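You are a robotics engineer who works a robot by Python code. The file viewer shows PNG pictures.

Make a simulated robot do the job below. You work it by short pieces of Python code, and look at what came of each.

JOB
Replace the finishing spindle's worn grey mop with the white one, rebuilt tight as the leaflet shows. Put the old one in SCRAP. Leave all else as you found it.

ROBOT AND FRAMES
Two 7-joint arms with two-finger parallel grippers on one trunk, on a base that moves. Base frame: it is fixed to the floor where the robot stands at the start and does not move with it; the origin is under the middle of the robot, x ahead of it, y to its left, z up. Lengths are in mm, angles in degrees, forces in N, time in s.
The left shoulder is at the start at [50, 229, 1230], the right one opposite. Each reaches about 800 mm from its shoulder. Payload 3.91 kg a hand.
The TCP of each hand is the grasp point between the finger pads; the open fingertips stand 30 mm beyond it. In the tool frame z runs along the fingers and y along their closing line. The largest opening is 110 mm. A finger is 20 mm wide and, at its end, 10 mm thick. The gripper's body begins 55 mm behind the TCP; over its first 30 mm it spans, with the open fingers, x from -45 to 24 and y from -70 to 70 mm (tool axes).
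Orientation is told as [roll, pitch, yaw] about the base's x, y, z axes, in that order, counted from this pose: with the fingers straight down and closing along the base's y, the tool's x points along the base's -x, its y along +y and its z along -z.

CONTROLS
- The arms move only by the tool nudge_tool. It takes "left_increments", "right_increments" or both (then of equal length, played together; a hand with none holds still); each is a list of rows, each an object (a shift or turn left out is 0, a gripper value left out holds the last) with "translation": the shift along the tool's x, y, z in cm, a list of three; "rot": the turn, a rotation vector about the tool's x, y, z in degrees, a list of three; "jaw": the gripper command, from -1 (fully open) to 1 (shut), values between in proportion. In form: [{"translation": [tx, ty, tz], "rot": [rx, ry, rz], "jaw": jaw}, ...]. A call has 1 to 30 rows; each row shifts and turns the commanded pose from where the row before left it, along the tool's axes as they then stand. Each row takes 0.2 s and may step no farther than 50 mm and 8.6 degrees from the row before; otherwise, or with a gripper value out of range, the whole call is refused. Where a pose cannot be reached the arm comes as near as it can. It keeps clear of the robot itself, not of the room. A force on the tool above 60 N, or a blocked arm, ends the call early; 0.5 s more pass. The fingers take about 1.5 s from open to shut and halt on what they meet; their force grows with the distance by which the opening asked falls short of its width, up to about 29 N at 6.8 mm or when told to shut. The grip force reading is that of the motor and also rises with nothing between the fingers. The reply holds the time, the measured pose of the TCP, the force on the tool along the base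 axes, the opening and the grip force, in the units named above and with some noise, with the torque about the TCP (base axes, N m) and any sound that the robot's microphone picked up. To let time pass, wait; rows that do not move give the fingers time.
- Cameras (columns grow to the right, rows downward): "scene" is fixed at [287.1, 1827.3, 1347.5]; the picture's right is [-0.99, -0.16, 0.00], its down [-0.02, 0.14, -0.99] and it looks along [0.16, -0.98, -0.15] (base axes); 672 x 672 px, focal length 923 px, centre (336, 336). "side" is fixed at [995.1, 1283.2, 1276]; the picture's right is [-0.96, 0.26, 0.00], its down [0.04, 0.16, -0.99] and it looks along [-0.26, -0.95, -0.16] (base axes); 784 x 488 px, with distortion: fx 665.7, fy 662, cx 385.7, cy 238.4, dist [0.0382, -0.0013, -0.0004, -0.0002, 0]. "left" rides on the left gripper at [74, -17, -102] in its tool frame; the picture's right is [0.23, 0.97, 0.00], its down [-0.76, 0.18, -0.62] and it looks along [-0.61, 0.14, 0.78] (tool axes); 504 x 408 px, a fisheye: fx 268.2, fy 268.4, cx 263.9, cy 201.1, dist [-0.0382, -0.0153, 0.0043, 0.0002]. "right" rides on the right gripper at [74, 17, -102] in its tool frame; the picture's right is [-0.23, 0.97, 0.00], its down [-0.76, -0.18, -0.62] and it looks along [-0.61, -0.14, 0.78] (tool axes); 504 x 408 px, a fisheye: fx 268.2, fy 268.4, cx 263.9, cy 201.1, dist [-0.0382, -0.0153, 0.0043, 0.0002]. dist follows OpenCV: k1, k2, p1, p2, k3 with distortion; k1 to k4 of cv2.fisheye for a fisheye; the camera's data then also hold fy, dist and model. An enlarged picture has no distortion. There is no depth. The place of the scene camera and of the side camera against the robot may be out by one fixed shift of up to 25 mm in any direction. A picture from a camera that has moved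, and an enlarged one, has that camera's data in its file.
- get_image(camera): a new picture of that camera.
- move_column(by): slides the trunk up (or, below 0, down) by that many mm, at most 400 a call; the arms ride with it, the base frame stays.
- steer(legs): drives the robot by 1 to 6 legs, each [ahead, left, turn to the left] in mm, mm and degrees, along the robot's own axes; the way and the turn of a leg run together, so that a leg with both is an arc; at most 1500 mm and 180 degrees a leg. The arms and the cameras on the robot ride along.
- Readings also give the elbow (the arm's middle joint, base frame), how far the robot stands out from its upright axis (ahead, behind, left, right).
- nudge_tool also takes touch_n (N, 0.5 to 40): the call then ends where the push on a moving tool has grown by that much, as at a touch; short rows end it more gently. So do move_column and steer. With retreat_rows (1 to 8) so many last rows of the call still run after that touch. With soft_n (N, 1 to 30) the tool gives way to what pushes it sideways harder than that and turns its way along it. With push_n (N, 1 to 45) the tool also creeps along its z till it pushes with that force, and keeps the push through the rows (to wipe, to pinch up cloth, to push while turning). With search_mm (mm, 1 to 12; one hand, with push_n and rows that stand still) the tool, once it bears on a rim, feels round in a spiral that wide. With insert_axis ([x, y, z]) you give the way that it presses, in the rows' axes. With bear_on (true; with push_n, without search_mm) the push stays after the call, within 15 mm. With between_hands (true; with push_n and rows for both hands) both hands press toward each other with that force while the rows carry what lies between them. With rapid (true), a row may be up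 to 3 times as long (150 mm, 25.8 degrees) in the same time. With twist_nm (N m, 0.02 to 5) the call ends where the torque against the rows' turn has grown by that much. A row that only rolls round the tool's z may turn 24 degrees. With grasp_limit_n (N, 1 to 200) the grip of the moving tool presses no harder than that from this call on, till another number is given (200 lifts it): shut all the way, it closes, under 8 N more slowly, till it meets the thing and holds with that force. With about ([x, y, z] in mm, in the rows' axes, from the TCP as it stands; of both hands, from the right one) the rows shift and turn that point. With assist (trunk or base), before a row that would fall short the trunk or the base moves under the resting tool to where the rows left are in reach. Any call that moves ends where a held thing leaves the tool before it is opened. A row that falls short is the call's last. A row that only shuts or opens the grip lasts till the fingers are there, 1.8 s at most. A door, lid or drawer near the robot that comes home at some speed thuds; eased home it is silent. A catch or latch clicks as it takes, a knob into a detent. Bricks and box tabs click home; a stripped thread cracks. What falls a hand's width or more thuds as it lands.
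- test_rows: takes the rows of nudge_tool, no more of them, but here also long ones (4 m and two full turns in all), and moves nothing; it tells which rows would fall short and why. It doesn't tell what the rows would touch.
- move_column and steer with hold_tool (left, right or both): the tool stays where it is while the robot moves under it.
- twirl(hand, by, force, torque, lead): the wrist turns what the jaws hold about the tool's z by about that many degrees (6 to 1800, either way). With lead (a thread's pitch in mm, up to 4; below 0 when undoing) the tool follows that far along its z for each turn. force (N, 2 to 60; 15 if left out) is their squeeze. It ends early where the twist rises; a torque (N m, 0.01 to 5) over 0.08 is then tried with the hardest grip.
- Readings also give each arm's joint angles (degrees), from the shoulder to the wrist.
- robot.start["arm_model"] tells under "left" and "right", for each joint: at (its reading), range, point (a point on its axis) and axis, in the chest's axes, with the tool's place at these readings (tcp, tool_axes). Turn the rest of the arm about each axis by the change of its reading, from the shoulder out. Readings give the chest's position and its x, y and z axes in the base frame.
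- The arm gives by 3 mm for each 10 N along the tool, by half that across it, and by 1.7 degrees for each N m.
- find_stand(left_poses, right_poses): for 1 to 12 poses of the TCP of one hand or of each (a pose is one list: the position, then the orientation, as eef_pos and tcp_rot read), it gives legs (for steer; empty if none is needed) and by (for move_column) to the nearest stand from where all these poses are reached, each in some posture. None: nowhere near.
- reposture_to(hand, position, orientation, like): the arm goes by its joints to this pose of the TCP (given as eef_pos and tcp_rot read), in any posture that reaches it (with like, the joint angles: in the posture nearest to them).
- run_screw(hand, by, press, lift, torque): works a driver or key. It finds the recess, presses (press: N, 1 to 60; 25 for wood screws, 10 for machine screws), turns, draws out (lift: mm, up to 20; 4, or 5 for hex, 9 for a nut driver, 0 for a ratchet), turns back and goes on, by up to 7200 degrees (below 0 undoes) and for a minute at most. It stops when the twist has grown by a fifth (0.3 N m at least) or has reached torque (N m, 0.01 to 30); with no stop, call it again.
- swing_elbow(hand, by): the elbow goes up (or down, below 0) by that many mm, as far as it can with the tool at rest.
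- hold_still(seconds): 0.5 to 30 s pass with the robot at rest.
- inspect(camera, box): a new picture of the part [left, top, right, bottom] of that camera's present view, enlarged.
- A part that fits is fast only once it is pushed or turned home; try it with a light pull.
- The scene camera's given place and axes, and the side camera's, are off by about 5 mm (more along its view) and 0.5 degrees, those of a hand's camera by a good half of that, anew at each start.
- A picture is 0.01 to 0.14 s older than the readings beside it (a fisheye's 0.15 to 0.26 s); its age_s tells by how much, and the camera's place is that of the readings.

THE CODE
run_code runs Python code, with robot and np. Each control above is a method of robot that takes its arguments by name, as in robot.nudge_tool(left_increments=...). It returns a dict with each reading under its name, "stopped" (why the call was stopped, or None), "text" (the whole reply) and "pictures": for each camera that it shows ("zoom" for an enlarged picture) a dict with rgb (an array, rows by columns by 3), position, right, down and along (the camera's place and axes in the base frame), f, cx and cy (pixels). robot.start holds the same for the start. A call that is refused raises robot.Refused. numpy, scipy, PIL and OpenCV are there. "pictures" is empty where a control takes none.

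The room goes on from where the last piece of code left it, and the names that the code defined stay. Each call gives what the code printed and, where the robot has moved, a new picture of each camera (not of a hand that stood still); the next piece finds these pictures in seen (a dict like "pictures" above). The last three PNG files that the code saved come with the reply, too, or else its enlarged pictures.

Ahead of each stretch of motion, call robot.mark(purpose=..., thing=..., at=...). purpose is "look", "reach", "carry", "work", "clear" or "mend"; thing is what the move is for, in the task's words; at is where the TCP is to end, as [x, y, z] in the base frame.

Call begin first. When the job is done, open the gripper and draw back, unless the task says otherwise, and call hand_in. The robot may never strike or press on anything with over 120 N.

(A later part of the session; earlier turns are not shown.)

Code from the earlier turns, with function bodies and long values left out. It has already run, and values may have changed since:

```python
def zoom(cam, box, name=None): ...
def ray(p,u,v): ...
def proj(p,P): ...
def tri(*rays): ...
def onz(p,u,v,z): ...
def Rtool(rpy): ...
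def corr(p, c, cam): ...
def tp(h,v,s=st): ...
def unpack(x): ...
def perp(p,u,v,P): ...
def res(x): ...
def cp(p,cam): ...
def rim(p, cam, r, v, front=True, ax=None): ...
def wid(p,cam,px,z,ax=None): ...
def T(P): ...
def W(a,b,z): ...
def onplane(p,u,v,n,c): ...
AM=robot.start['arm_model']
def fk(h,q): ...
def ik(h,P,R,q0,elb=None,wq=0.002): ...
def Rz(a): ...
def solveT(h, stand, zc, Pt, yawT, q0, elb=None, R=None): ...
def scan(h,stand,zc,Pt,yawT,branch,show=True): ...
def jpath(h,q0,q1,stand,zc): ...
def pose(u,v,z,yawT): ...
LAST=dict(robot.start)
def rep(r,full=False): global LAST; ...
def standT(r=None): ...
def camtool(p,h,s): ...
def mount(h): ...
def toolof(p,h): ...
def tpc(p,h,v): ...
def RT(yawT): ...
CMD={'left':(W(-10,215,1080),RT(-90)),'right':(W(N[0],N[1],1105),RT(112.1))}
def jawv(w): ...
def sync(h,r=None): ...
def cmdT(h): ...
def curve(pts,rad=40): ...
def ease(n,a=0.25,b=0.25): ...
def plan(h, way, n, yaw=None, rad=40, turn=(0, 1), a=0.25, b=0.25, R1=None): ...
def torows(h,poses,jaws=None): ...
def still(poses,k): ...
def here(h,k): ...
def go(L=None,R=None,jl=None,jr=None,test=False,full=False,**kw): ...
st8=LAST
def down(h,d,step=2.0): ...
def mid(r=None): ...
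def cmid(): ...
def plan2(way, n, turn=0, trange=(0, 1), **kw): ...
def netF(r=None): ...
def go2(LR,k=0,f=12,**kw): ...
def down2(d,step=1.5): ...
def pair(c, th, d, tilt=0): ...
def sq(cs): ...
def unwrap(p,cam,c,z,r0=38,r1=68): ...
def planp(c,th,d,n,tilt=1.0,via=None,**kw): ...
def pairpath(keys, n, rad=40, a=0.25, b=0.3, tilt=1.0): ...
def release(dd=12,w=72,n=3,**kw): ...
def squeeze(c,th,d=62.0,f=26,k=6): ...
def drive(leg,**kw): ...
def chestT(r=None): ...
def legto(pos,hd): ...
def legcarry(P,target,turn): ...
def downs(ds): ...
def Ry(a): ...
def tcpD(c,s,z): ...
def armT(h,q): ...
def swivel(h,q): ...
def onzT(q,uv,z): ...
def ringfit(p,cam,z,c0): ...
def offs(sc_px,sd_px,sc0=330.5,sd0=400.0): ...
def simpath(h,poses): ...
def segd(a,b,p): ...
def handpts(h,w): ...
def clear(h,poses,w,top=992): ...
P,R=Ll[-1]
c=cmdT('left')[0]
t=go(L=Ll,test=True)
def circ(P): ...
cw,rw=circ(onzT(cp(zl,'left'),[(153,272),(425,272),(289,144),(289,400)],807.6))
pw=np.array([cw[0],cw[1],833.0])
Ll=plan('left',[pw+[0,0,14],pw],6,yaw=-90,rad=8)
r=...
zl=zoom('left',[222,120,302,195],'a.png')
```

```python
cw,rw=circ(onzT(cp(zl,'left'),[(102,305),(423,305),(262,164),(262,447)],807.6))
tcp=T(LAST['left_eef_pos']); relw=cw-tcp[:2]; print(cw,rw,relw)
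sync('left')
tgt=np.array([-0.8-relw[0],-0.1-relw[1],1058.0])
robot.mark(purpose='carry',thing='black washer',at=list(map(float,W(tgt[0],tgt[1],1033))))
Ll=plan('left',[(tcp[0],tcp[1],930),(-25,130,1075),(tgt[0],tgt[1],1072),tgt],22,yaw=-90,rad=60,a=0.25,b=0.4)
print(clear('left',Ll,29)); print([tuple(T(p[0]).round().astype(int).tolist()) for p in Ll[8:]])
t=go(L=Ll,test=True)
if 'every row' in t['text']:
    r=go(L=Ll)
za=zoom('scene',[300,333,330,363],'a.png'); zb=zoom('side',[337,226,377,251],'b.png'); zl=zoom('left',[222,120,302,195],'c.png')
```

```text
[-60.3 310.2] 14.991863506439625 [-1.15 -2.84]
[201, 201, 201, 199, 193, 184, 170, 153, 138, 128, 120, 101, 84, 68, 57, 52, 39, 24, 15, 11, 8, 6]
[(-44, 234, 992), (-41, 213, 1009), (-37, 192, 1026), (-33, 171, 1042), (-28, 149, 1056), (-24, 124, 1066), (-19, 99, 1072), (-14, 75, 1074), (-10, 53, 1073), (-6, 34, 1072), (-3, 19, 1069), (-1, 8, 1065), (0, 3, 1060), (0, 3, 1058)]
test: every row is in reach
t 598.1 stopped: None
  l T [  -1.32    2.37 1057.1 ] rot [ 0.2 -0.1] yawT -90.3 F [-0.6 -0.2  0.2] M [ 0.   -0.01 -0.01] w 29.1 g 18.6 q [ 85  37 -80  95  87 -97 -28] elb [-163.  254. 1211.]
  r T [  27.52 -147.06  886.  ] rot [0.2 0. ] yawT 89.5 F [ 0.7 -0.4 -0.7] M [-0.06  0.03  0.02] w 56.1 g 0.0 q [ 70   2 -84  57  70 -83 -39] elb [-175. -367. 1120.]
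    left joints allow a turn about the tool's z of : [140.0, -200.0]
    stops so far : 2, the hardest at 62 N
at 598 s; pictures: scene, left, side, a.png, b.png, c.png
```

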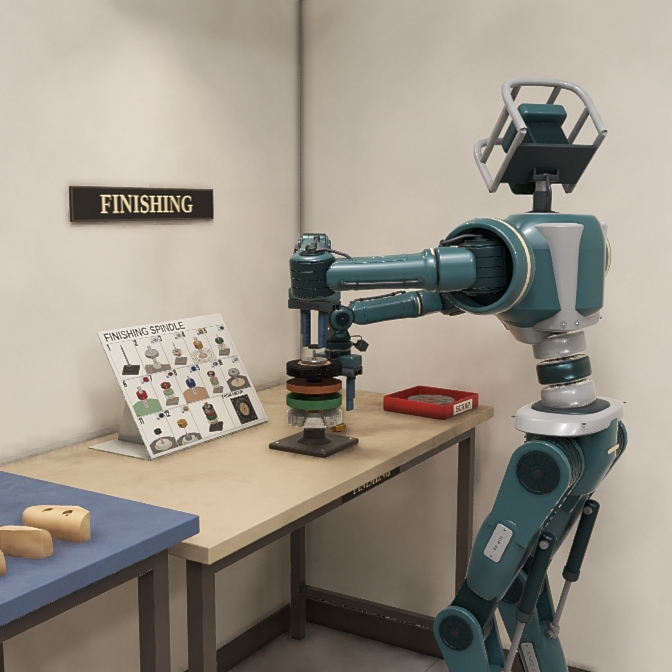

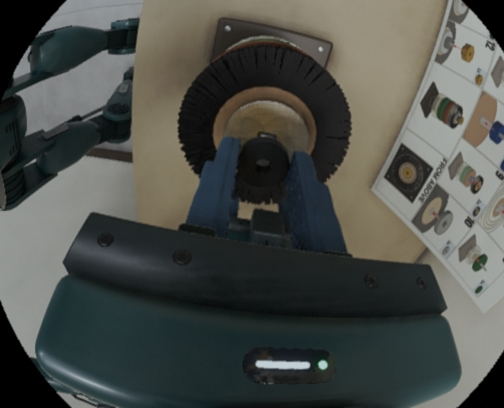

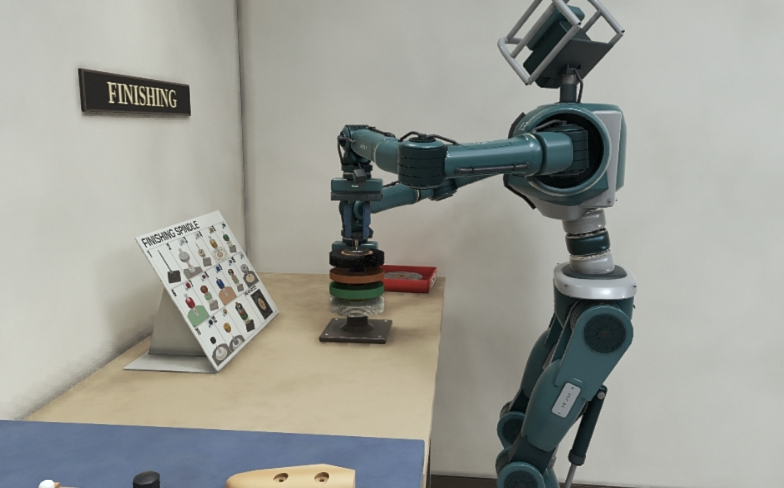

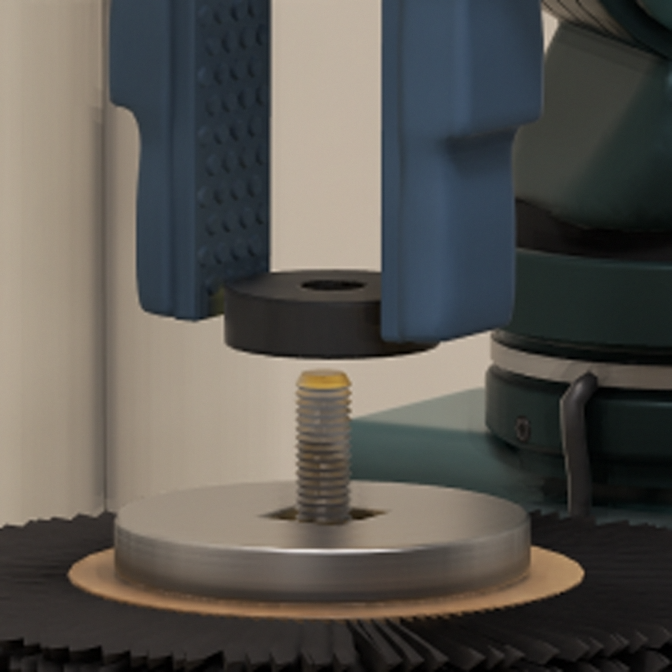

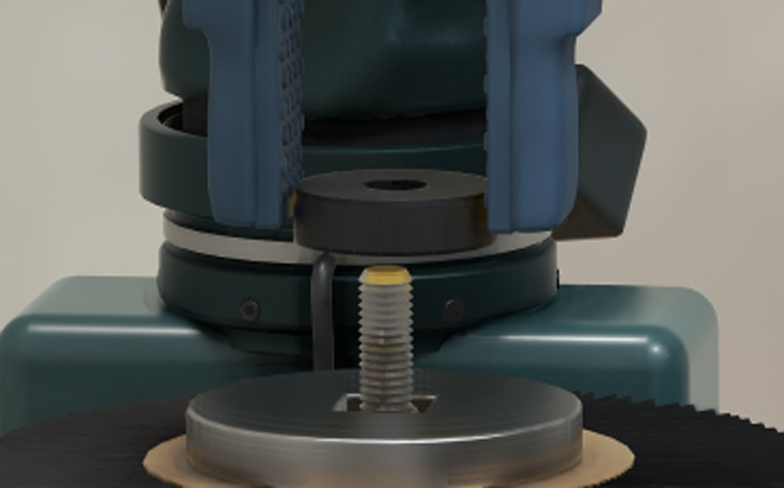

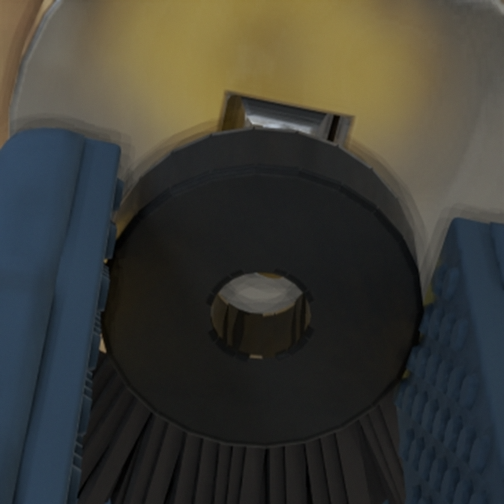

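```python
q=cp(zl,'left'); zt=T(LAST['left_eef_pos'])[2]
for dz in (26.0,26.8,27.6):
    print(dz,circ(onzT(q,[(102,305),(423,305),(262,164),(262,447)],zt-dz)))
print(onzT(q,[(224,91),(355,117)],999))
print(onzT(q,[(258,272),(258,286)],1019))
zl2=zoom('left',[247,147,279,179],'a.png')
```

```text
26.0 (array([-2.65, -0.46]), np.float64(15.053039897021277))
26.8 (array([-2.54, -0.93]), np.float64(15.145985669746986))
27.6 (array([-2.43, -1.41]), np.float64(15.238931442472644))
[[ -8.34   6.24 999.  ]
 [  5.88   6.53 999.  ]]
[[  -2.53   -2.94 1019.  ]
 [  -2.17   -4.5  1019.  ]]
at 598 s; pictures: a.png
```

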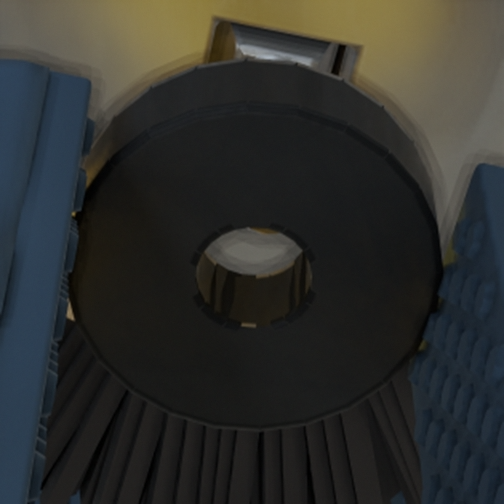

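```python
P,R=CMD['left']; c=T(P)
way=[c+[0.7,0.1,-0.3],c+[1.3,0.2,-1.0],c+[1.3,0.2,-2.5],c+[1.3,0.2,-4.5],c+[1.3,0.2,-7],c+[1.3,0.2,-10.5],c+[1.3,0.2,-14.5],c+[1.3,0.2,-18],c+[1.3,0.2,-20.5]]
way+=[way[-1]+[0,0,-1.2*(i+1)] for i in range(6)]
Ll=[(W(*p),R) for p in way]
r=go(L=Ll,touch_n=3.5)
za=zoom('scene',[300,333,330,363],'a.png'); zb=zoom('side',[337,230,377,255],'b.png')
```

```text
t 601.7 stopped: stopped in row 15 (left hand): the force on the tool changed by as much as was asked; the commanded pose now lies on the row's line, as far along as the tool got
  l T [   1.08    2.05 1032.4 ] rot [ 0.2 -0.2] yawT -90.3 F [-0.1 -0.7  0.5] M [ 0.01 -0.02  0.  ] w 29.1 g 18.6 q [ 83  37 -82  95  85 -94 -29] elb [-162.  255. 1204.]
  r T [  27.46 -147.19  885.9 ] rot [0.2 0. ] yawT 89.5 F [-0.6  0.4 -0.2] M [-0.    0.01  0.  ] w 56.1 g 0.1 q [ 69   2 -84  57  70 -83 -39] elb [-176. -365. 1126.]
    left joints allow a turn about the tool's z of : [140.0, -200.0]
    stops so far : 2, the hardest at 62 N
at 602 s; pictures: scene, left, side, a.png, b.png
```

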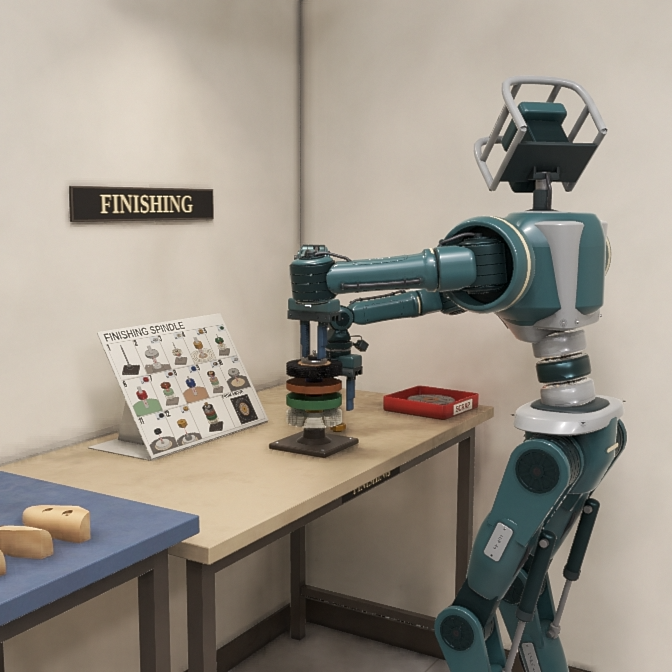

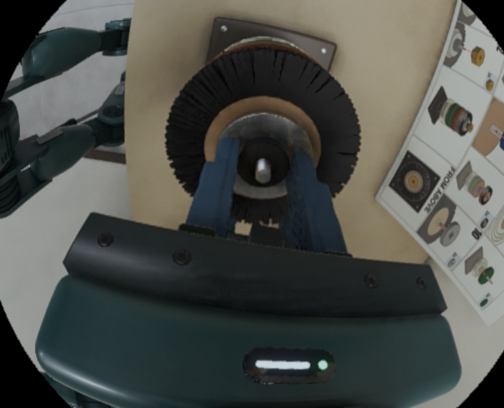

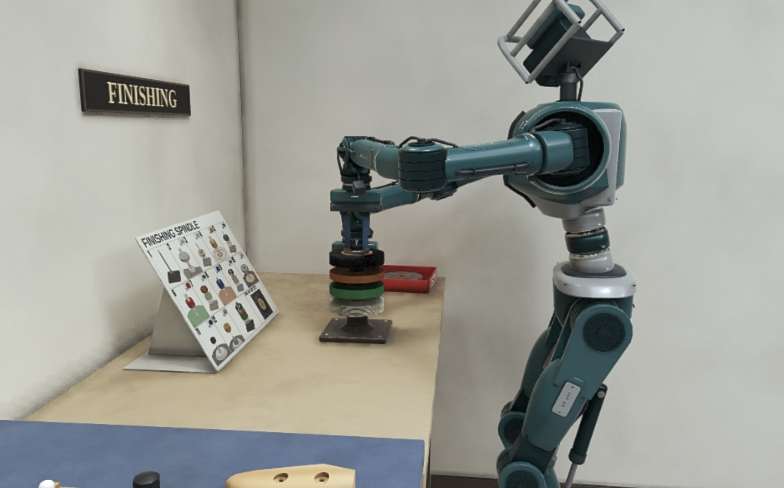

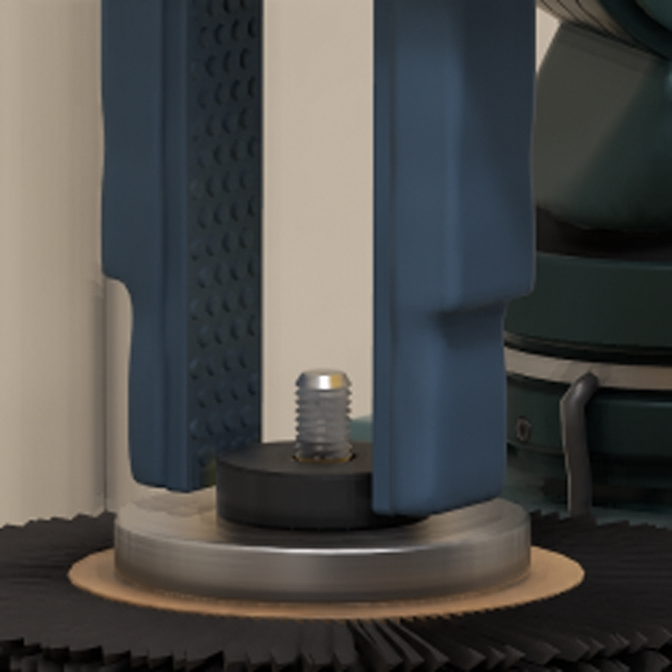

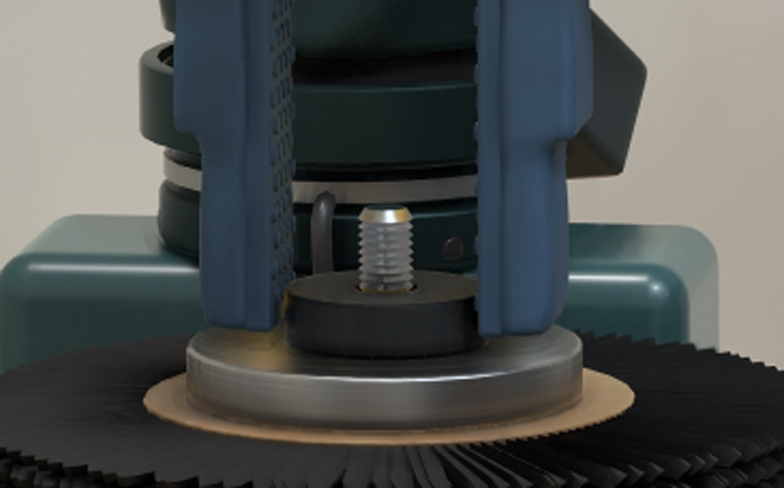

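```python
robot.mark(purpose='clear',thing='black washer',at=list(map(float,W(-150,300,1070))))
r=go(L=here('left',1),jl={0:42}); sync('left')
pn=np.array([28.3,-149.9,832.0])
robot.mark(purpose='reach',thing='brass nut',at=list(map(float,W(*pn))))
c=cmdT('left')[0]
Ll=plan('left',[c+[0,0,38],(-20,90,1072),(-150,300,1070)],16,yaw=-70,rad=30,turn=(0.3,1))
Rr=still(plan('right',[pn+[0,0,20],pn],10,yaw=90,rad=10),6)
print(clear('left',Ll,42),min(clear('right',Rr,56)))
t=go(L=Ll,R=Rr,test=True)
if 'every row' in t['text'] and not r['stopped']:
    r=go(L=Ll,R=Rr,jl={7:110},jr={5:50,11:0},grasp_limit_n=200)
zr=zoom('right',[228,112,308,192],'a.png'); zs=zoom('scene',[322,405,362,445],'b.png')
```

```text
t 602.2 stopped: None
  l T [   0.99    2.01 1032.4 ] rot [ 0.2 -0.2] yawT -90.3 F [-1.1  1.1 -0.3] M [-0.01 -0.03  0.01] w 42.1 g 0.1 q [ 83  37 -82  95  85 -94 -29] elb [-162.  255. 1204.]
  r T [  27.56 -147.15  886.  ] rot [0.2 0. ] yawT 89.5 F [1.  1.4 0.6] M [ 0.01  0.   -0.05] w 56.1 g 0.2 q [ 69   2 -84  57  70 -83 -39] elb [-176. -365. 1126.]
    left_mean force : [-0.16, -0.1, -0.01]
    right_mean force : [-0.18, 0.23, -0.28]
    left joints allow a turn about the tool's z of : [140.0, -200.0]
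    stops so far : 2, the hardest at 62 N
[12, 12, 18, 32, 50, 56, 72, 92, 115, 141, 167, 194, 221, 244, 257, 262] 36
test: every row is in reach
t 606.0 stopped: None
  l T [-152.65  300.11 1070.9 ] rot [0.  0.3] yawT -70.2 F [ 1.6  0.4 -0.4] M [-0.02 -0.04  0.  ] w 110.2 g 0.1 q [ 78  97 -73 119  94 -94 -44] elb [-429.  416. 1241.]
  r T [  26.78 -148.44  832.7 ] rot [ 0.3 -0.1] yawT 89.5 F [ 0.4 -0.9  0.1] M [0.01 0.   0.03] w 38.5 g 28.6 q [ 65  -1 -86  49  68 -77 -43] elb [-186. -347. 1099.]
    left joints allow a turn about the tool's z of : [120.0, -210.0]
    right joints allow a turn about the tool's z of : [220.0, -130.0]
    stops so far : 2, the hardest at 62 N
at 606 s; pictures: scene, right, left, side, a.png, b.png
```

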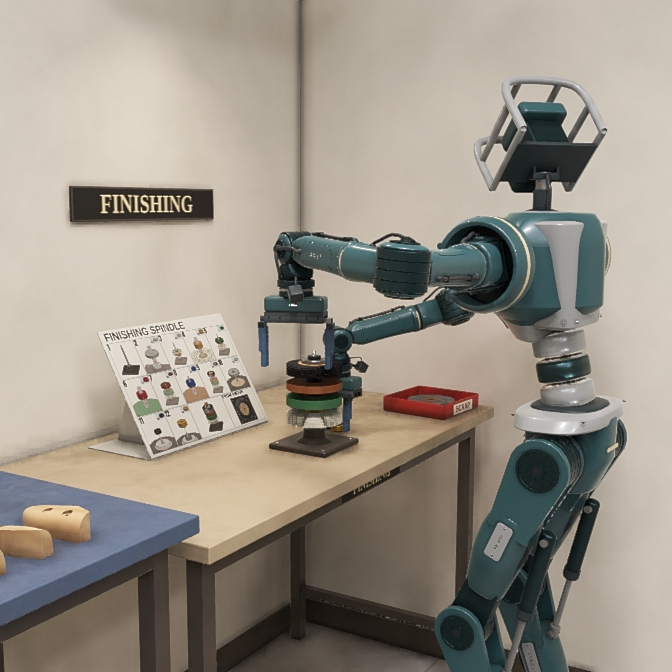

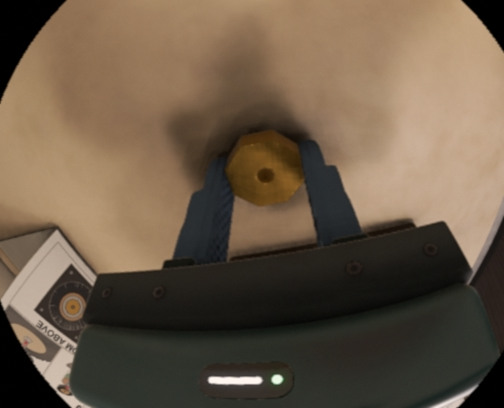

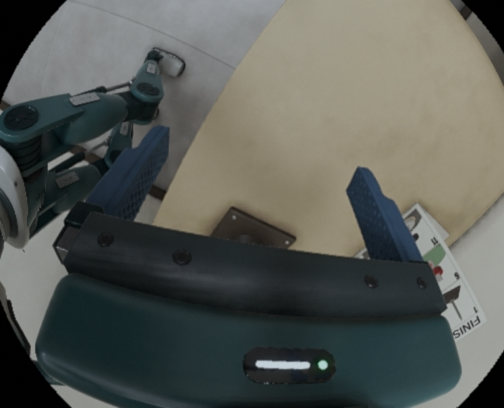

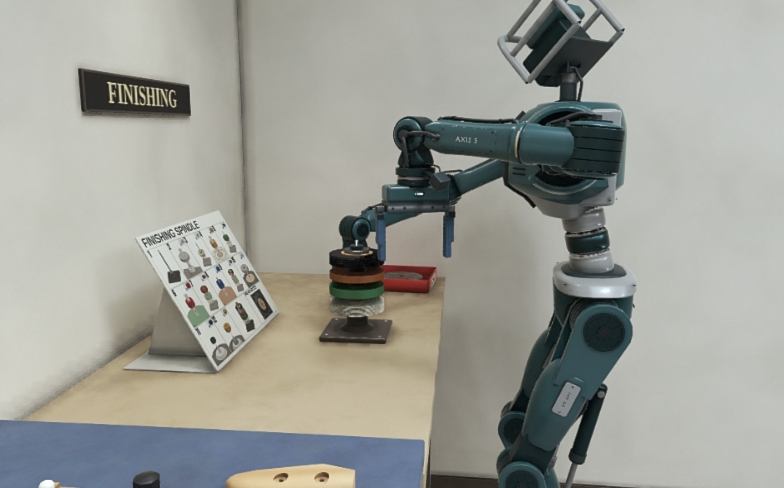

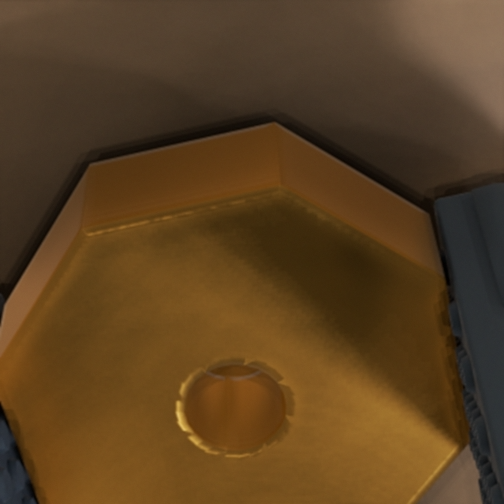

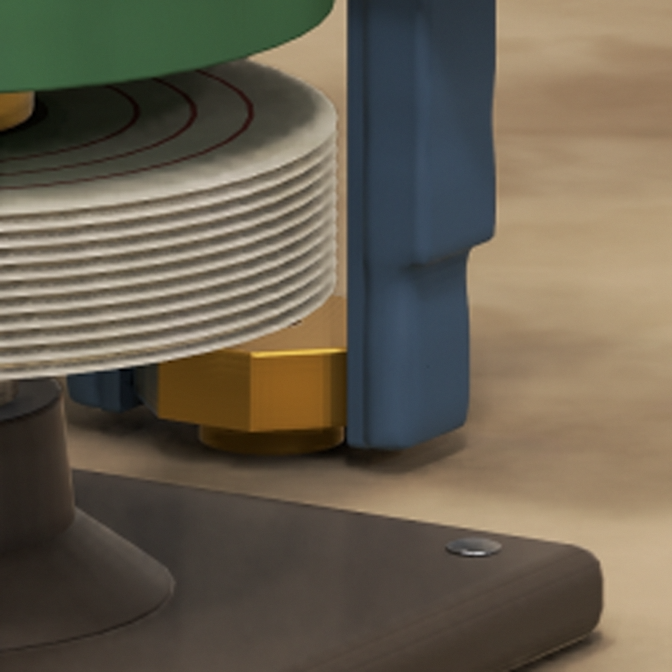

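```python
q=cp(zr,'right'); tcp=T(LAST['right_eef_pos'])
hn=onzT(q,[(235,407)],818.4)[0]; reln=hn-tcp; print(hn,reln, onzT(q,[(84,235),(281,187),(466,445)],818.4))
sync('right')
tgt=np.array([-0.5-reln[0],0-reln[1],1056.5])
robot.mark(purpose='carry',thing='brass nut',at=list(map(float,W(tgt[0],tgt[1],1046))))
Rr=plan('right',[(tcp[0],tcp[1],1072),(tgt[0],tgt[1],1072),tgt],21,yaw=90,rad=70,a=0.25,b=0.4)
print(clear('right',Rr,39)); print([tuple(T(p[0]).round().astype(int).tolist()) for p in Rr[8:]])
t=go(R=Rr,test=True)
if 'every row' in t['text']:
    r=go(R=Rr)
za=zoom('scene',[300,333,330,363],'a.png'); zb=zoom('side',[337,226,377,251],'b.png'); zr2=zoom('right',[215,100,315,215],'c.png')
```

```text
[  25.45 -150.25  818.4 ] [ -1.34  -1.81 -14.3 ] [[  33.39 -168.63  818.4 ]
 [  17.47 -169.02  818.4 ]
 [   6.88 -141.8   818.4 ]]
[36, 36, 36, 36, 36, 41, 43, 55, 72, 75, 71, 65, 57, 51, 47, 30, 19, 14, 12, 11, 11]
[(27, -148, 997), (27, -147, 1020), (25, -140, 1042), (23, -126, 1059), (19, -105, 1069), (16, -83, 1072), (12, -62, 1072), (8, -43, 1071), (6, -26, 1070), (3, -12, 1067), (2, -3, 1063), (1, 1, 1059), (1, 2, 1056)]
test: every row is in reach
t 610.6 stopped: None
  l T [-152.62  300.02 1070.9 ] rot [0.  0.4] yawT -70.1 F [0.4 0.6 1.3] M [-0.02 -0.01  0.  ] w 110.2 g 0.0 q [ 78  97 -73 120  94 -94 -44] elb [-429.  416. 1241.]
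  r T [  -0.16    1.65 1057.4 ] rot [-0.3  0.1] yawT 90.2 F [ 0.2  0.2 -2.2] M [ 0.01  0.02 -0.02] w 38.5 g 29.4 q [ 86 -22 -77  42  76 -97 -32] elb [-178. -238. 1215.]
    right joints allow a turn about the tool's z of : [200.0, -140.0]
    stops so far : 2, the hardest at 62 N
at 611 s; pictures: scene, right, side, a.png, b.png, c.png
```

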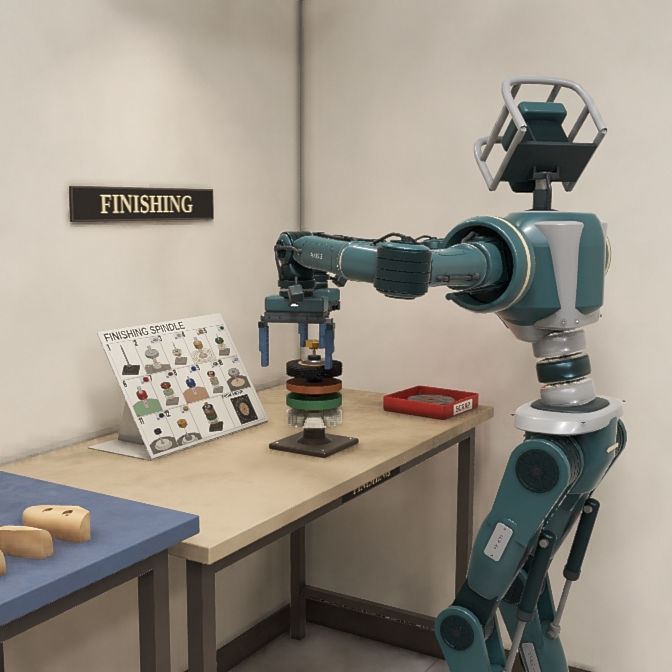

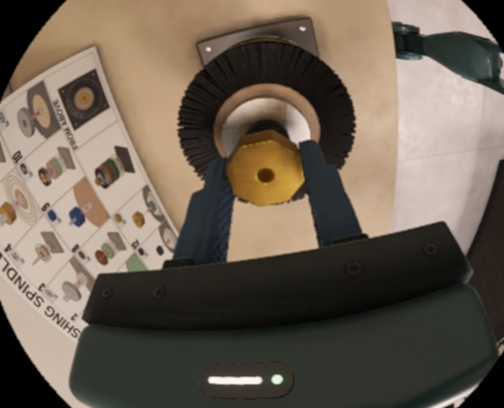

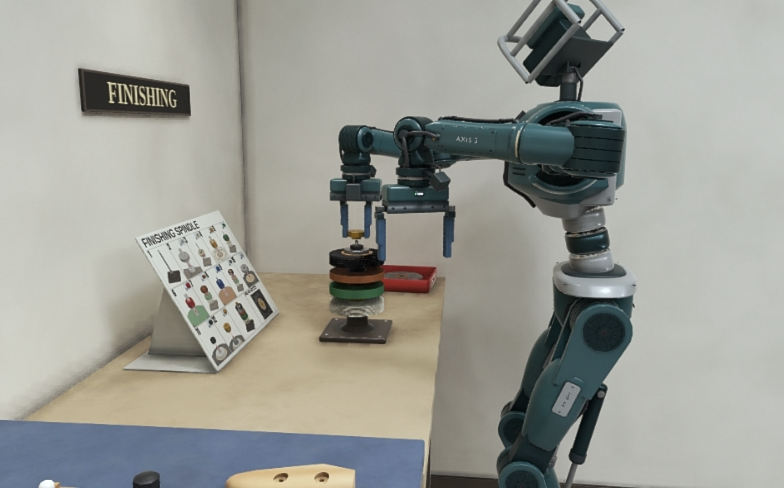

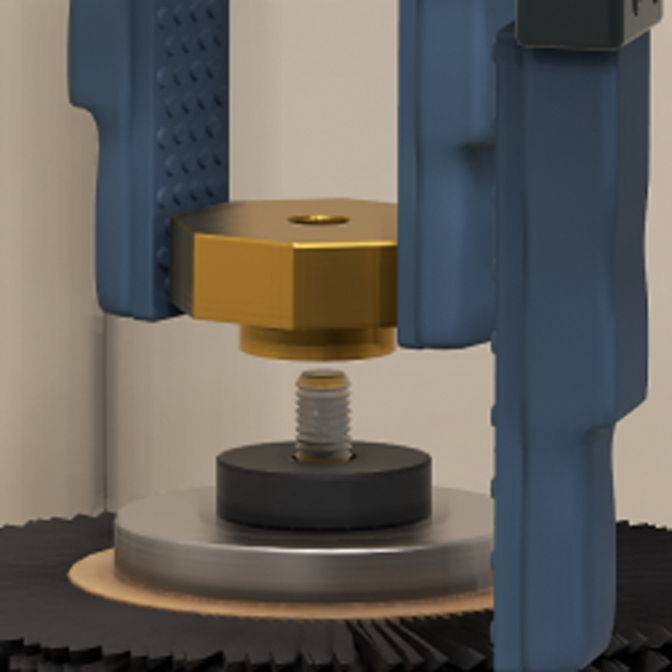

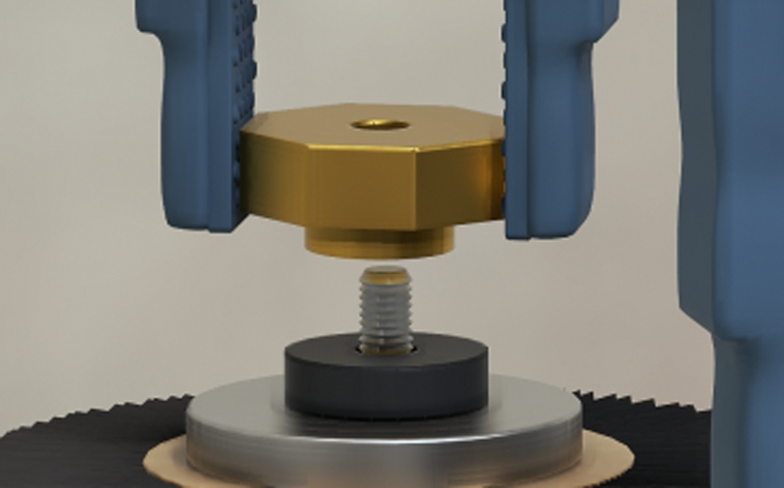

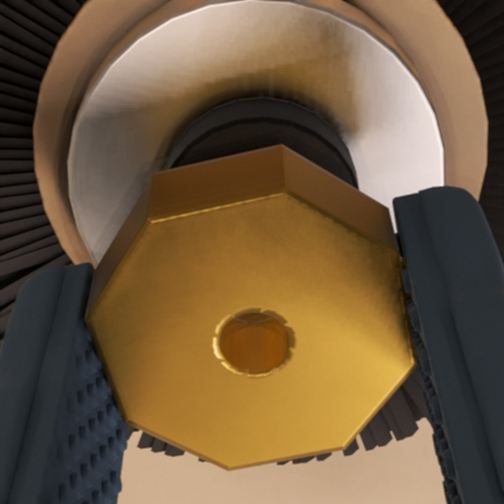

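```python
P,R=CMD['right']; c=T(P)
way=[c+[-0.5,0.05,-0.3],c+[-0.9,0.1,-1.0]]
way+=[way[-1]+[0,0,-1.2*(i+1)] for i in range(11)]
Rr=[(W(*p),R) for p in way]
r=go(R=Rr,touch_n=4)
za=zoom('scene',[300,333,330,363],'a.png'); zb=zoom('side',[337,226,377,251],'b.png')
```

```text
t 613.6 stopped: stopped in row 13 (right hand): the force on the tool changed by as much as was asked; the commanded pose now lies on the row's line, as far along as the tool got
  l T [-152.65  300.11 1070.8 ] rot [0.  0.4] yawT -70.1 F [-0.6 -0.4  0.4] M [-0.01  0.01  0.04] w 110.2 g 0.0 q [ 78  97 -73 120  94 -94 -44] elb [-429.  416. 1241.]
  r T [  -1.77    2.41 1045.8 ] rot [-0.2  0.1] yawT 90.2 F [0.5 0.  1. ] M [-0.03  0.05 -0.01] w 38.5 g 28.9 q [ 85 -22 -77  42  75 -96 -32] elb [-176. -241. 1207.]
    right joints allow a turn about the tool's z of : [200.0, -140.0]
    stops so far : 2, the hardest at 62 N
at 614 s; pictures: scene, right, side, a.png, b.png
```

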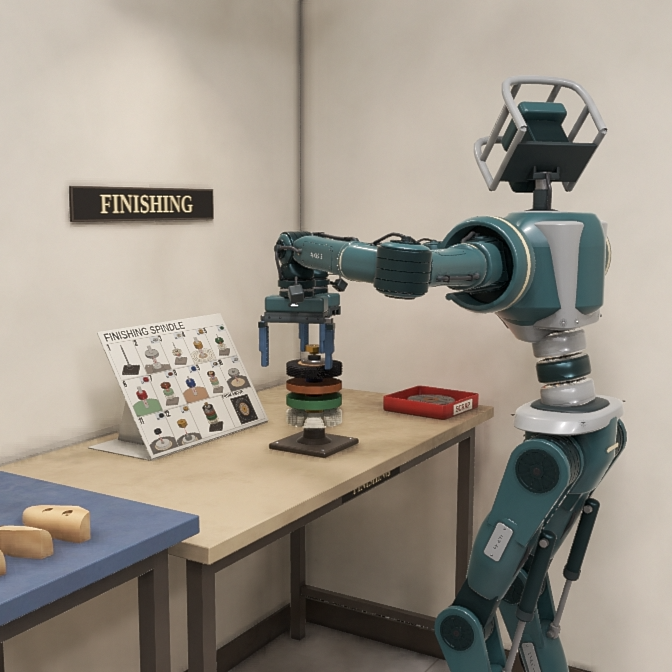

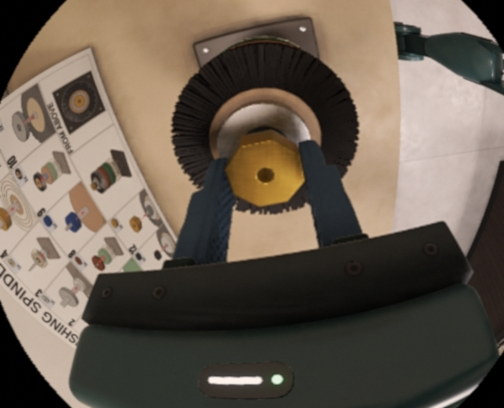

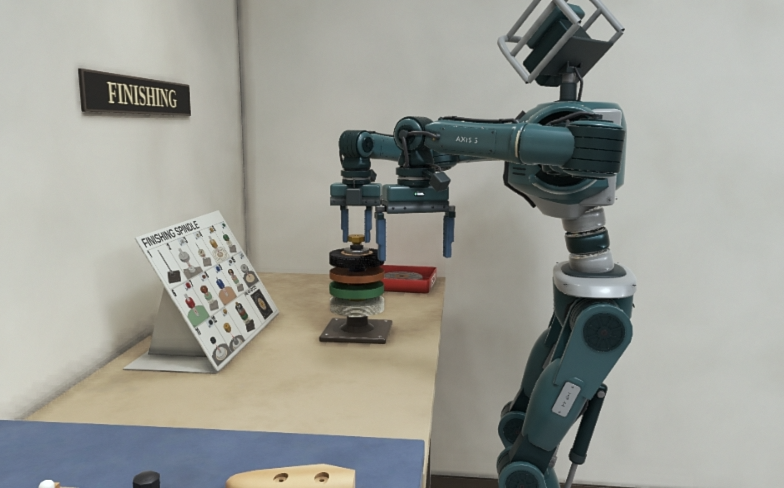

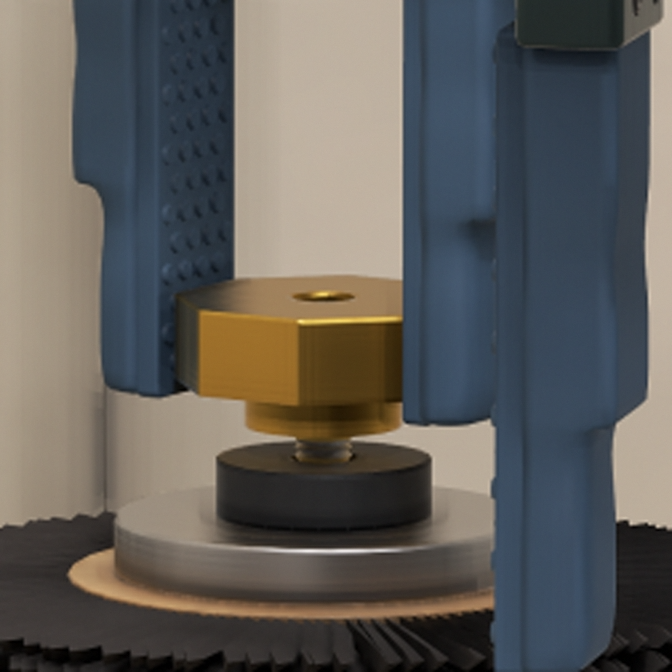

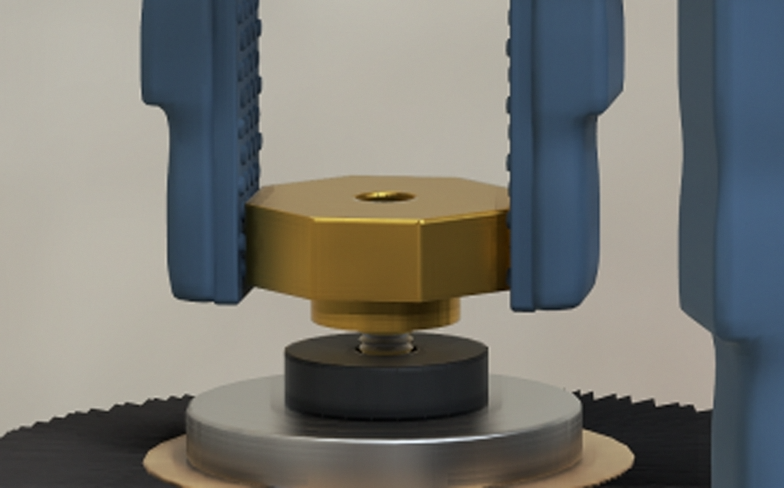

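```python
zoom('right',[0,40,180,330],'a.png'); zoom('scene',[140,380,230,462],'b.png'); zoom('scene',[92,305,275,465],'c.png')
import re
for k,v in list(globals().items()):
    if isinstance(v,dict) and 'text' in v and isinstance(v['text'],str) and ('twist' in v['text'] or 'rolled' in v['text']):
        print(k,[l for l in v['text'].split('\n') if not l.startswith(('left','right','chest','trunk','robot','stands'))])
```

```text
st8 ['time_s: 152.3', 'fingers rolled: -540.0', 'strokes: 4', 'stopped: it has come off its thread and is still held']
at 614 s; pictures: a.png, b.png, c.png
```

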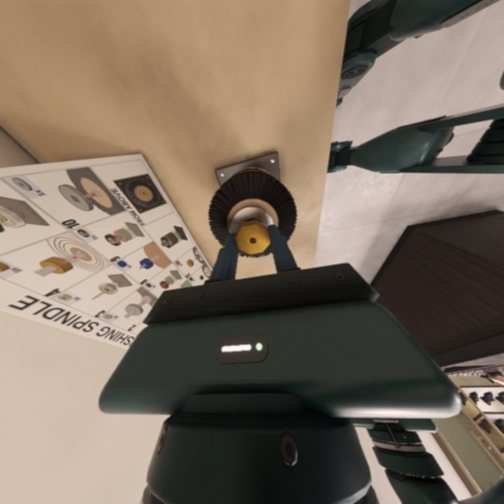

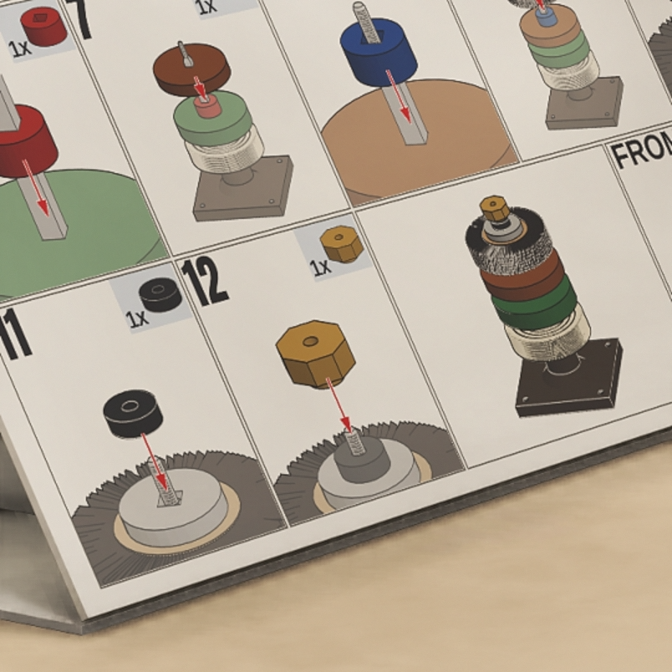

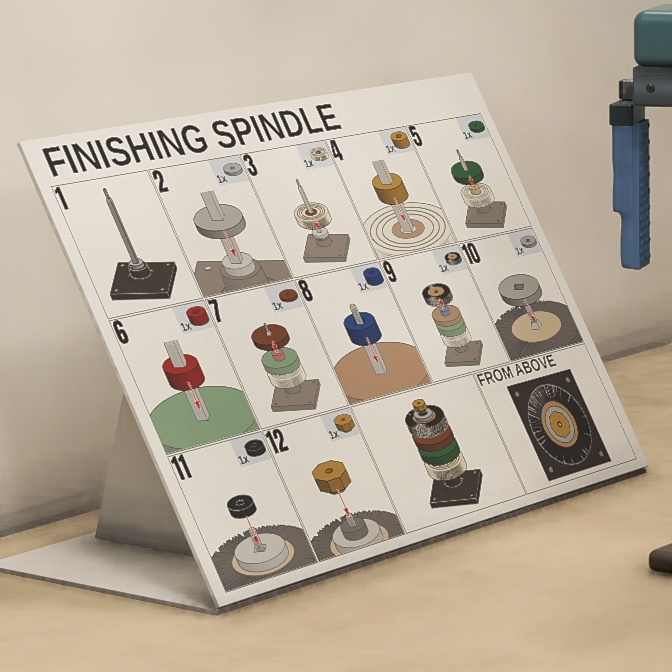

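```python
za=zoom('scene',[305,342,325,362],'a.png'); zb=zoom('side',[345,231,369,246],'b.png'); zr2=zoom('right',[195,110,345,260],'c.png')
```

```text
at 614 s; pictures: a.png, b.png, c.png
```

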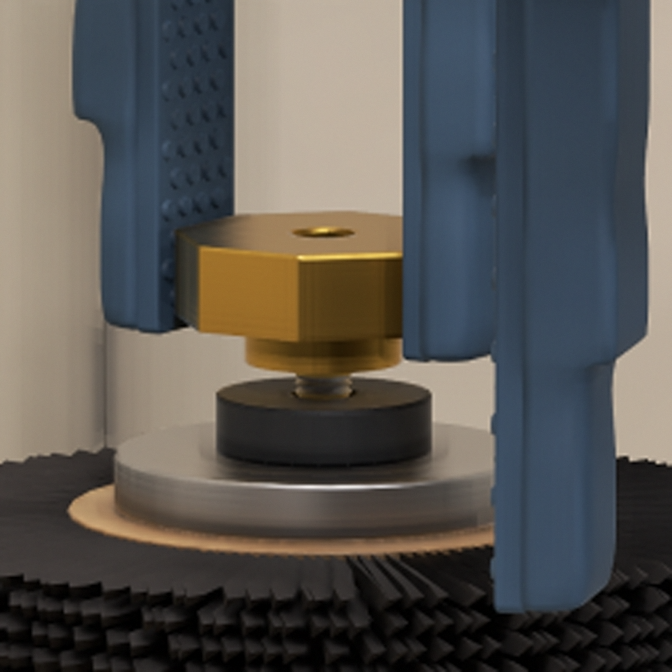

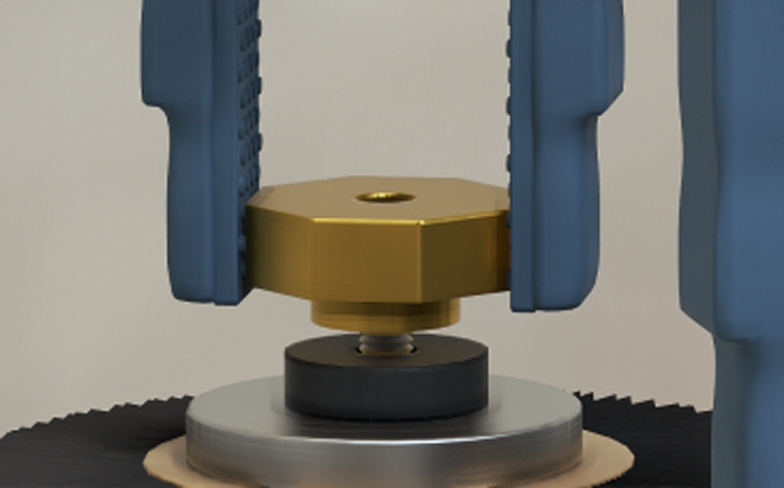

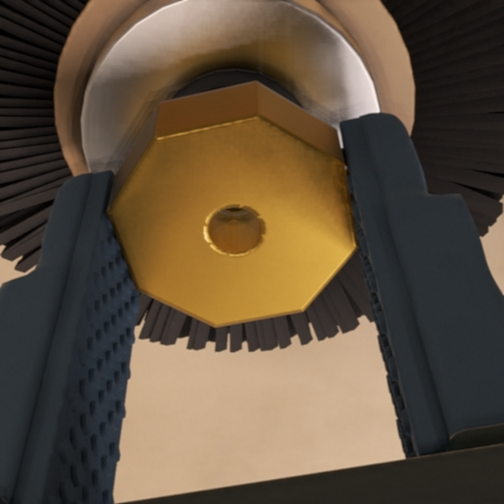

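```python
robot.mark(purpose='work',thing='brass nut',at=list(map(float,W(-1,1,1041))))
r=robot.twirl(hand='right',by=540,force=15,torque=1.0,lead=1.25); rep(r); sync('right')
za=zoom('scene',[300,333,330,363],'a.png'); zb=zoom('side',[337,226,377,251],'b.png')
```

```text
t 678.0 stopped: None
  l T [-152.75  300.07 1070.9 ] rot [0.  0.4] yawT -70.1 F [ 0.3  0.3 -0.6] M [ 0.03 -0.02 -0.05] w 110.2 g 0.1 q [ 78  98 -73 120  93 -94 -44] elb [-429.  413. 1243.]
  r T [  -0.62   -0.15 1044.1 ] rot [-0.2 -0.4] yawT -80.8 F [-1.1  0.2 -0.5] M [ 0.02 -0.01  0.02] w 59.1 g 0.0 q [  80  -23  -67   42   63 -101  137] elb [-182. -235. 1192.]
    left_mean force : [-0.09, -0.15, -0.07]
    right_mean force : [0.11, -0.31, 0.07]
    stops so far : 2, the hardest at 62 N
    fingers rolled : 305.0
    strokes : 10
at 678 s; pictures: scene, right, side, a.png, b.png
```

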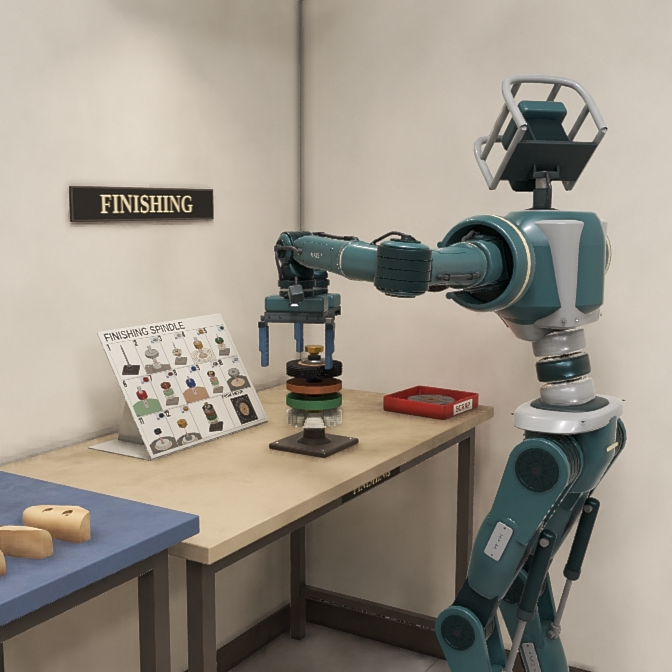

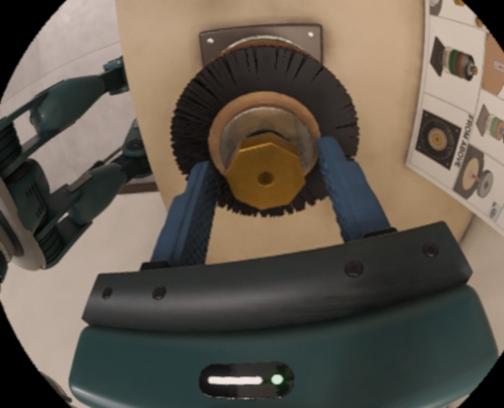

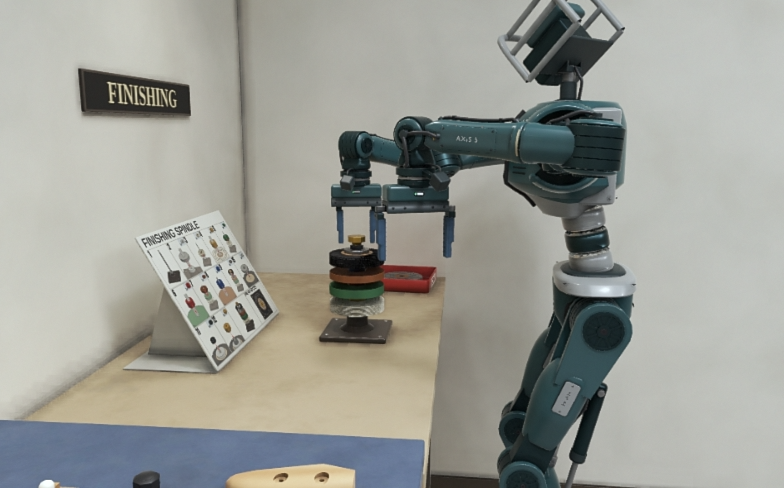

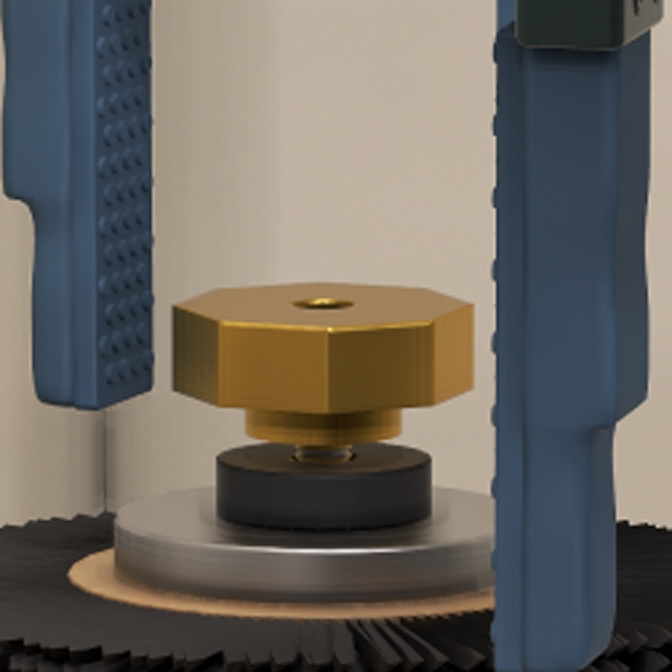

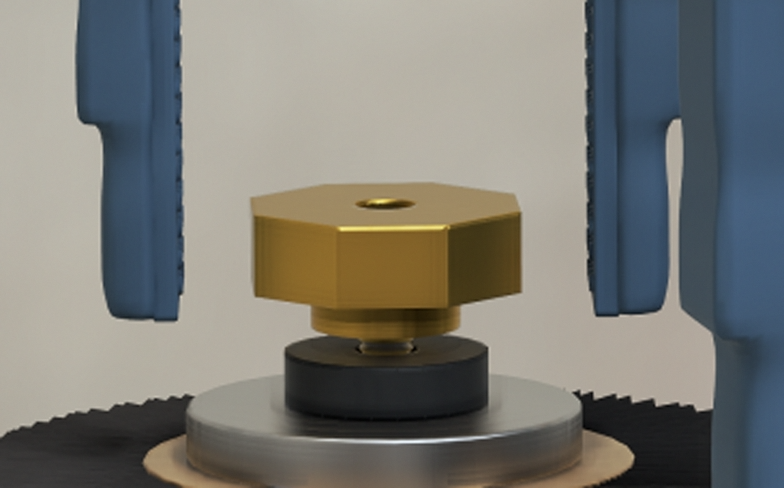

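```python
print(r['text']); print(AM['right']['range'])
zr2=zoom('right',[205,115,325,235],'a.png')
print(st8['text'])
```

```text
time_s: 678.0
left_eef_pos: [617.7, 159.4, 1070.9]
left_tcp_rot: [0.0, 0.4, -92.2]
left_wrist_force: [0.4, 0.2, -0.6]
left_mean force: [-0.09, -0.15, -0.07]
left_moment: [0.02, -0.03, -0.05]
left_gripper_width: 110.2
left_grip_force: 0.1
left_joint angles: [78.0, 97.5, -73.4, 119.5, 93.4, -93.5, -43.6]
left_elbow: [404.3, 368.4, 1242.8]
right_eef_pos: [645.7, -176.0, 1044.1]
right_tcp_rot: [-0.2, -0.4, -102.9]
right_wrist_force: [-0.9, 0.6, -0.5]
right_mean force: [0.11, -0.31, 0.07]
right_moment: [0.01, -0.02, 0.02]
right_gripper_width: 59.1
right_grip_force: 0.0
right_joint angles: [79.6, -23.1, -66.6, 41.5, 62.6, -100.6, 136.7]
right_elbow: [389.3, -325.4, 1191.5]
trunk travel left (down, up): [-452.0, 51.0]
robot x, y, heading: [139.7, -101.1, -26.5]
stands out: [548.0, 295.0, 598.0, 295.0]
chest position: [138.9, -99.0, 1232.6]
chest axes: [[0.8967, -0.4427, 0.0], [0.4427, 0.8967, 0.0], [0.0, 0.0, 1.0]]
stops so far: 2, the hardest at 62 N
fingers rolled: 305.0
strokes: 10
[[-66.0, 170.0], [-23.0, 147.0], [-147.0, 147.0], [2.0, 144.0], [-164.0, 164.0], [-115.0, 115.0], [-172.0, 172.0]]
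time_s: 152.3
left_eef_pos: [717.7, 27.1, 1080.5]
left_tcp_rot: [0.1, -0.3, -112.2]
left_wrist_force: [-0.1, -0.1, -0.8]
left_moment: [-0.02, 0.01, -0.03]
left_gripper_width: 109.8
left_grip_force: 0.0
left_joint angles: [78.2, 49.5, -69.3, 114.1, 87.6, -103.5, -26.7]
left_elbow: [673.8, 314.5, 1197.0]
right_eef_pos: [646.9, -176.2, 1049.4]
right_tcp_rot: [-0.1, 0.0, -158.9]
right_wrist_force: [0.4, -0.3, -0.6]
right_moment: [0.0, -0.01, -0.01]
right_gripper_width: 38.6
right_grip_force: 13.6
right_joint angles: [80.1, 16.8, -77.9, 97.6, 81.9, -100.2, -144.6]
right_elbow: [466.2, -412.3, 1187.3]
trunk travel left (down, up): [-457.0, 46.0]
robot x, y, heading: [261.6, -4.1, -22.7]
stands out: [515.0, 295.0, 520.0, 358.0]
chest position: [259.4, -1.1, 1236.6]
chest axes: [[0.9235, -0.3836, -0.0001], [0.3836, 0.9235, 0.0], [0.0001, 0.0, 1.0]]
fingers rolled: -540.0
strokes: 4
stopped: it has come off its thread and is still held
at 678 s; pictures: a.png
```

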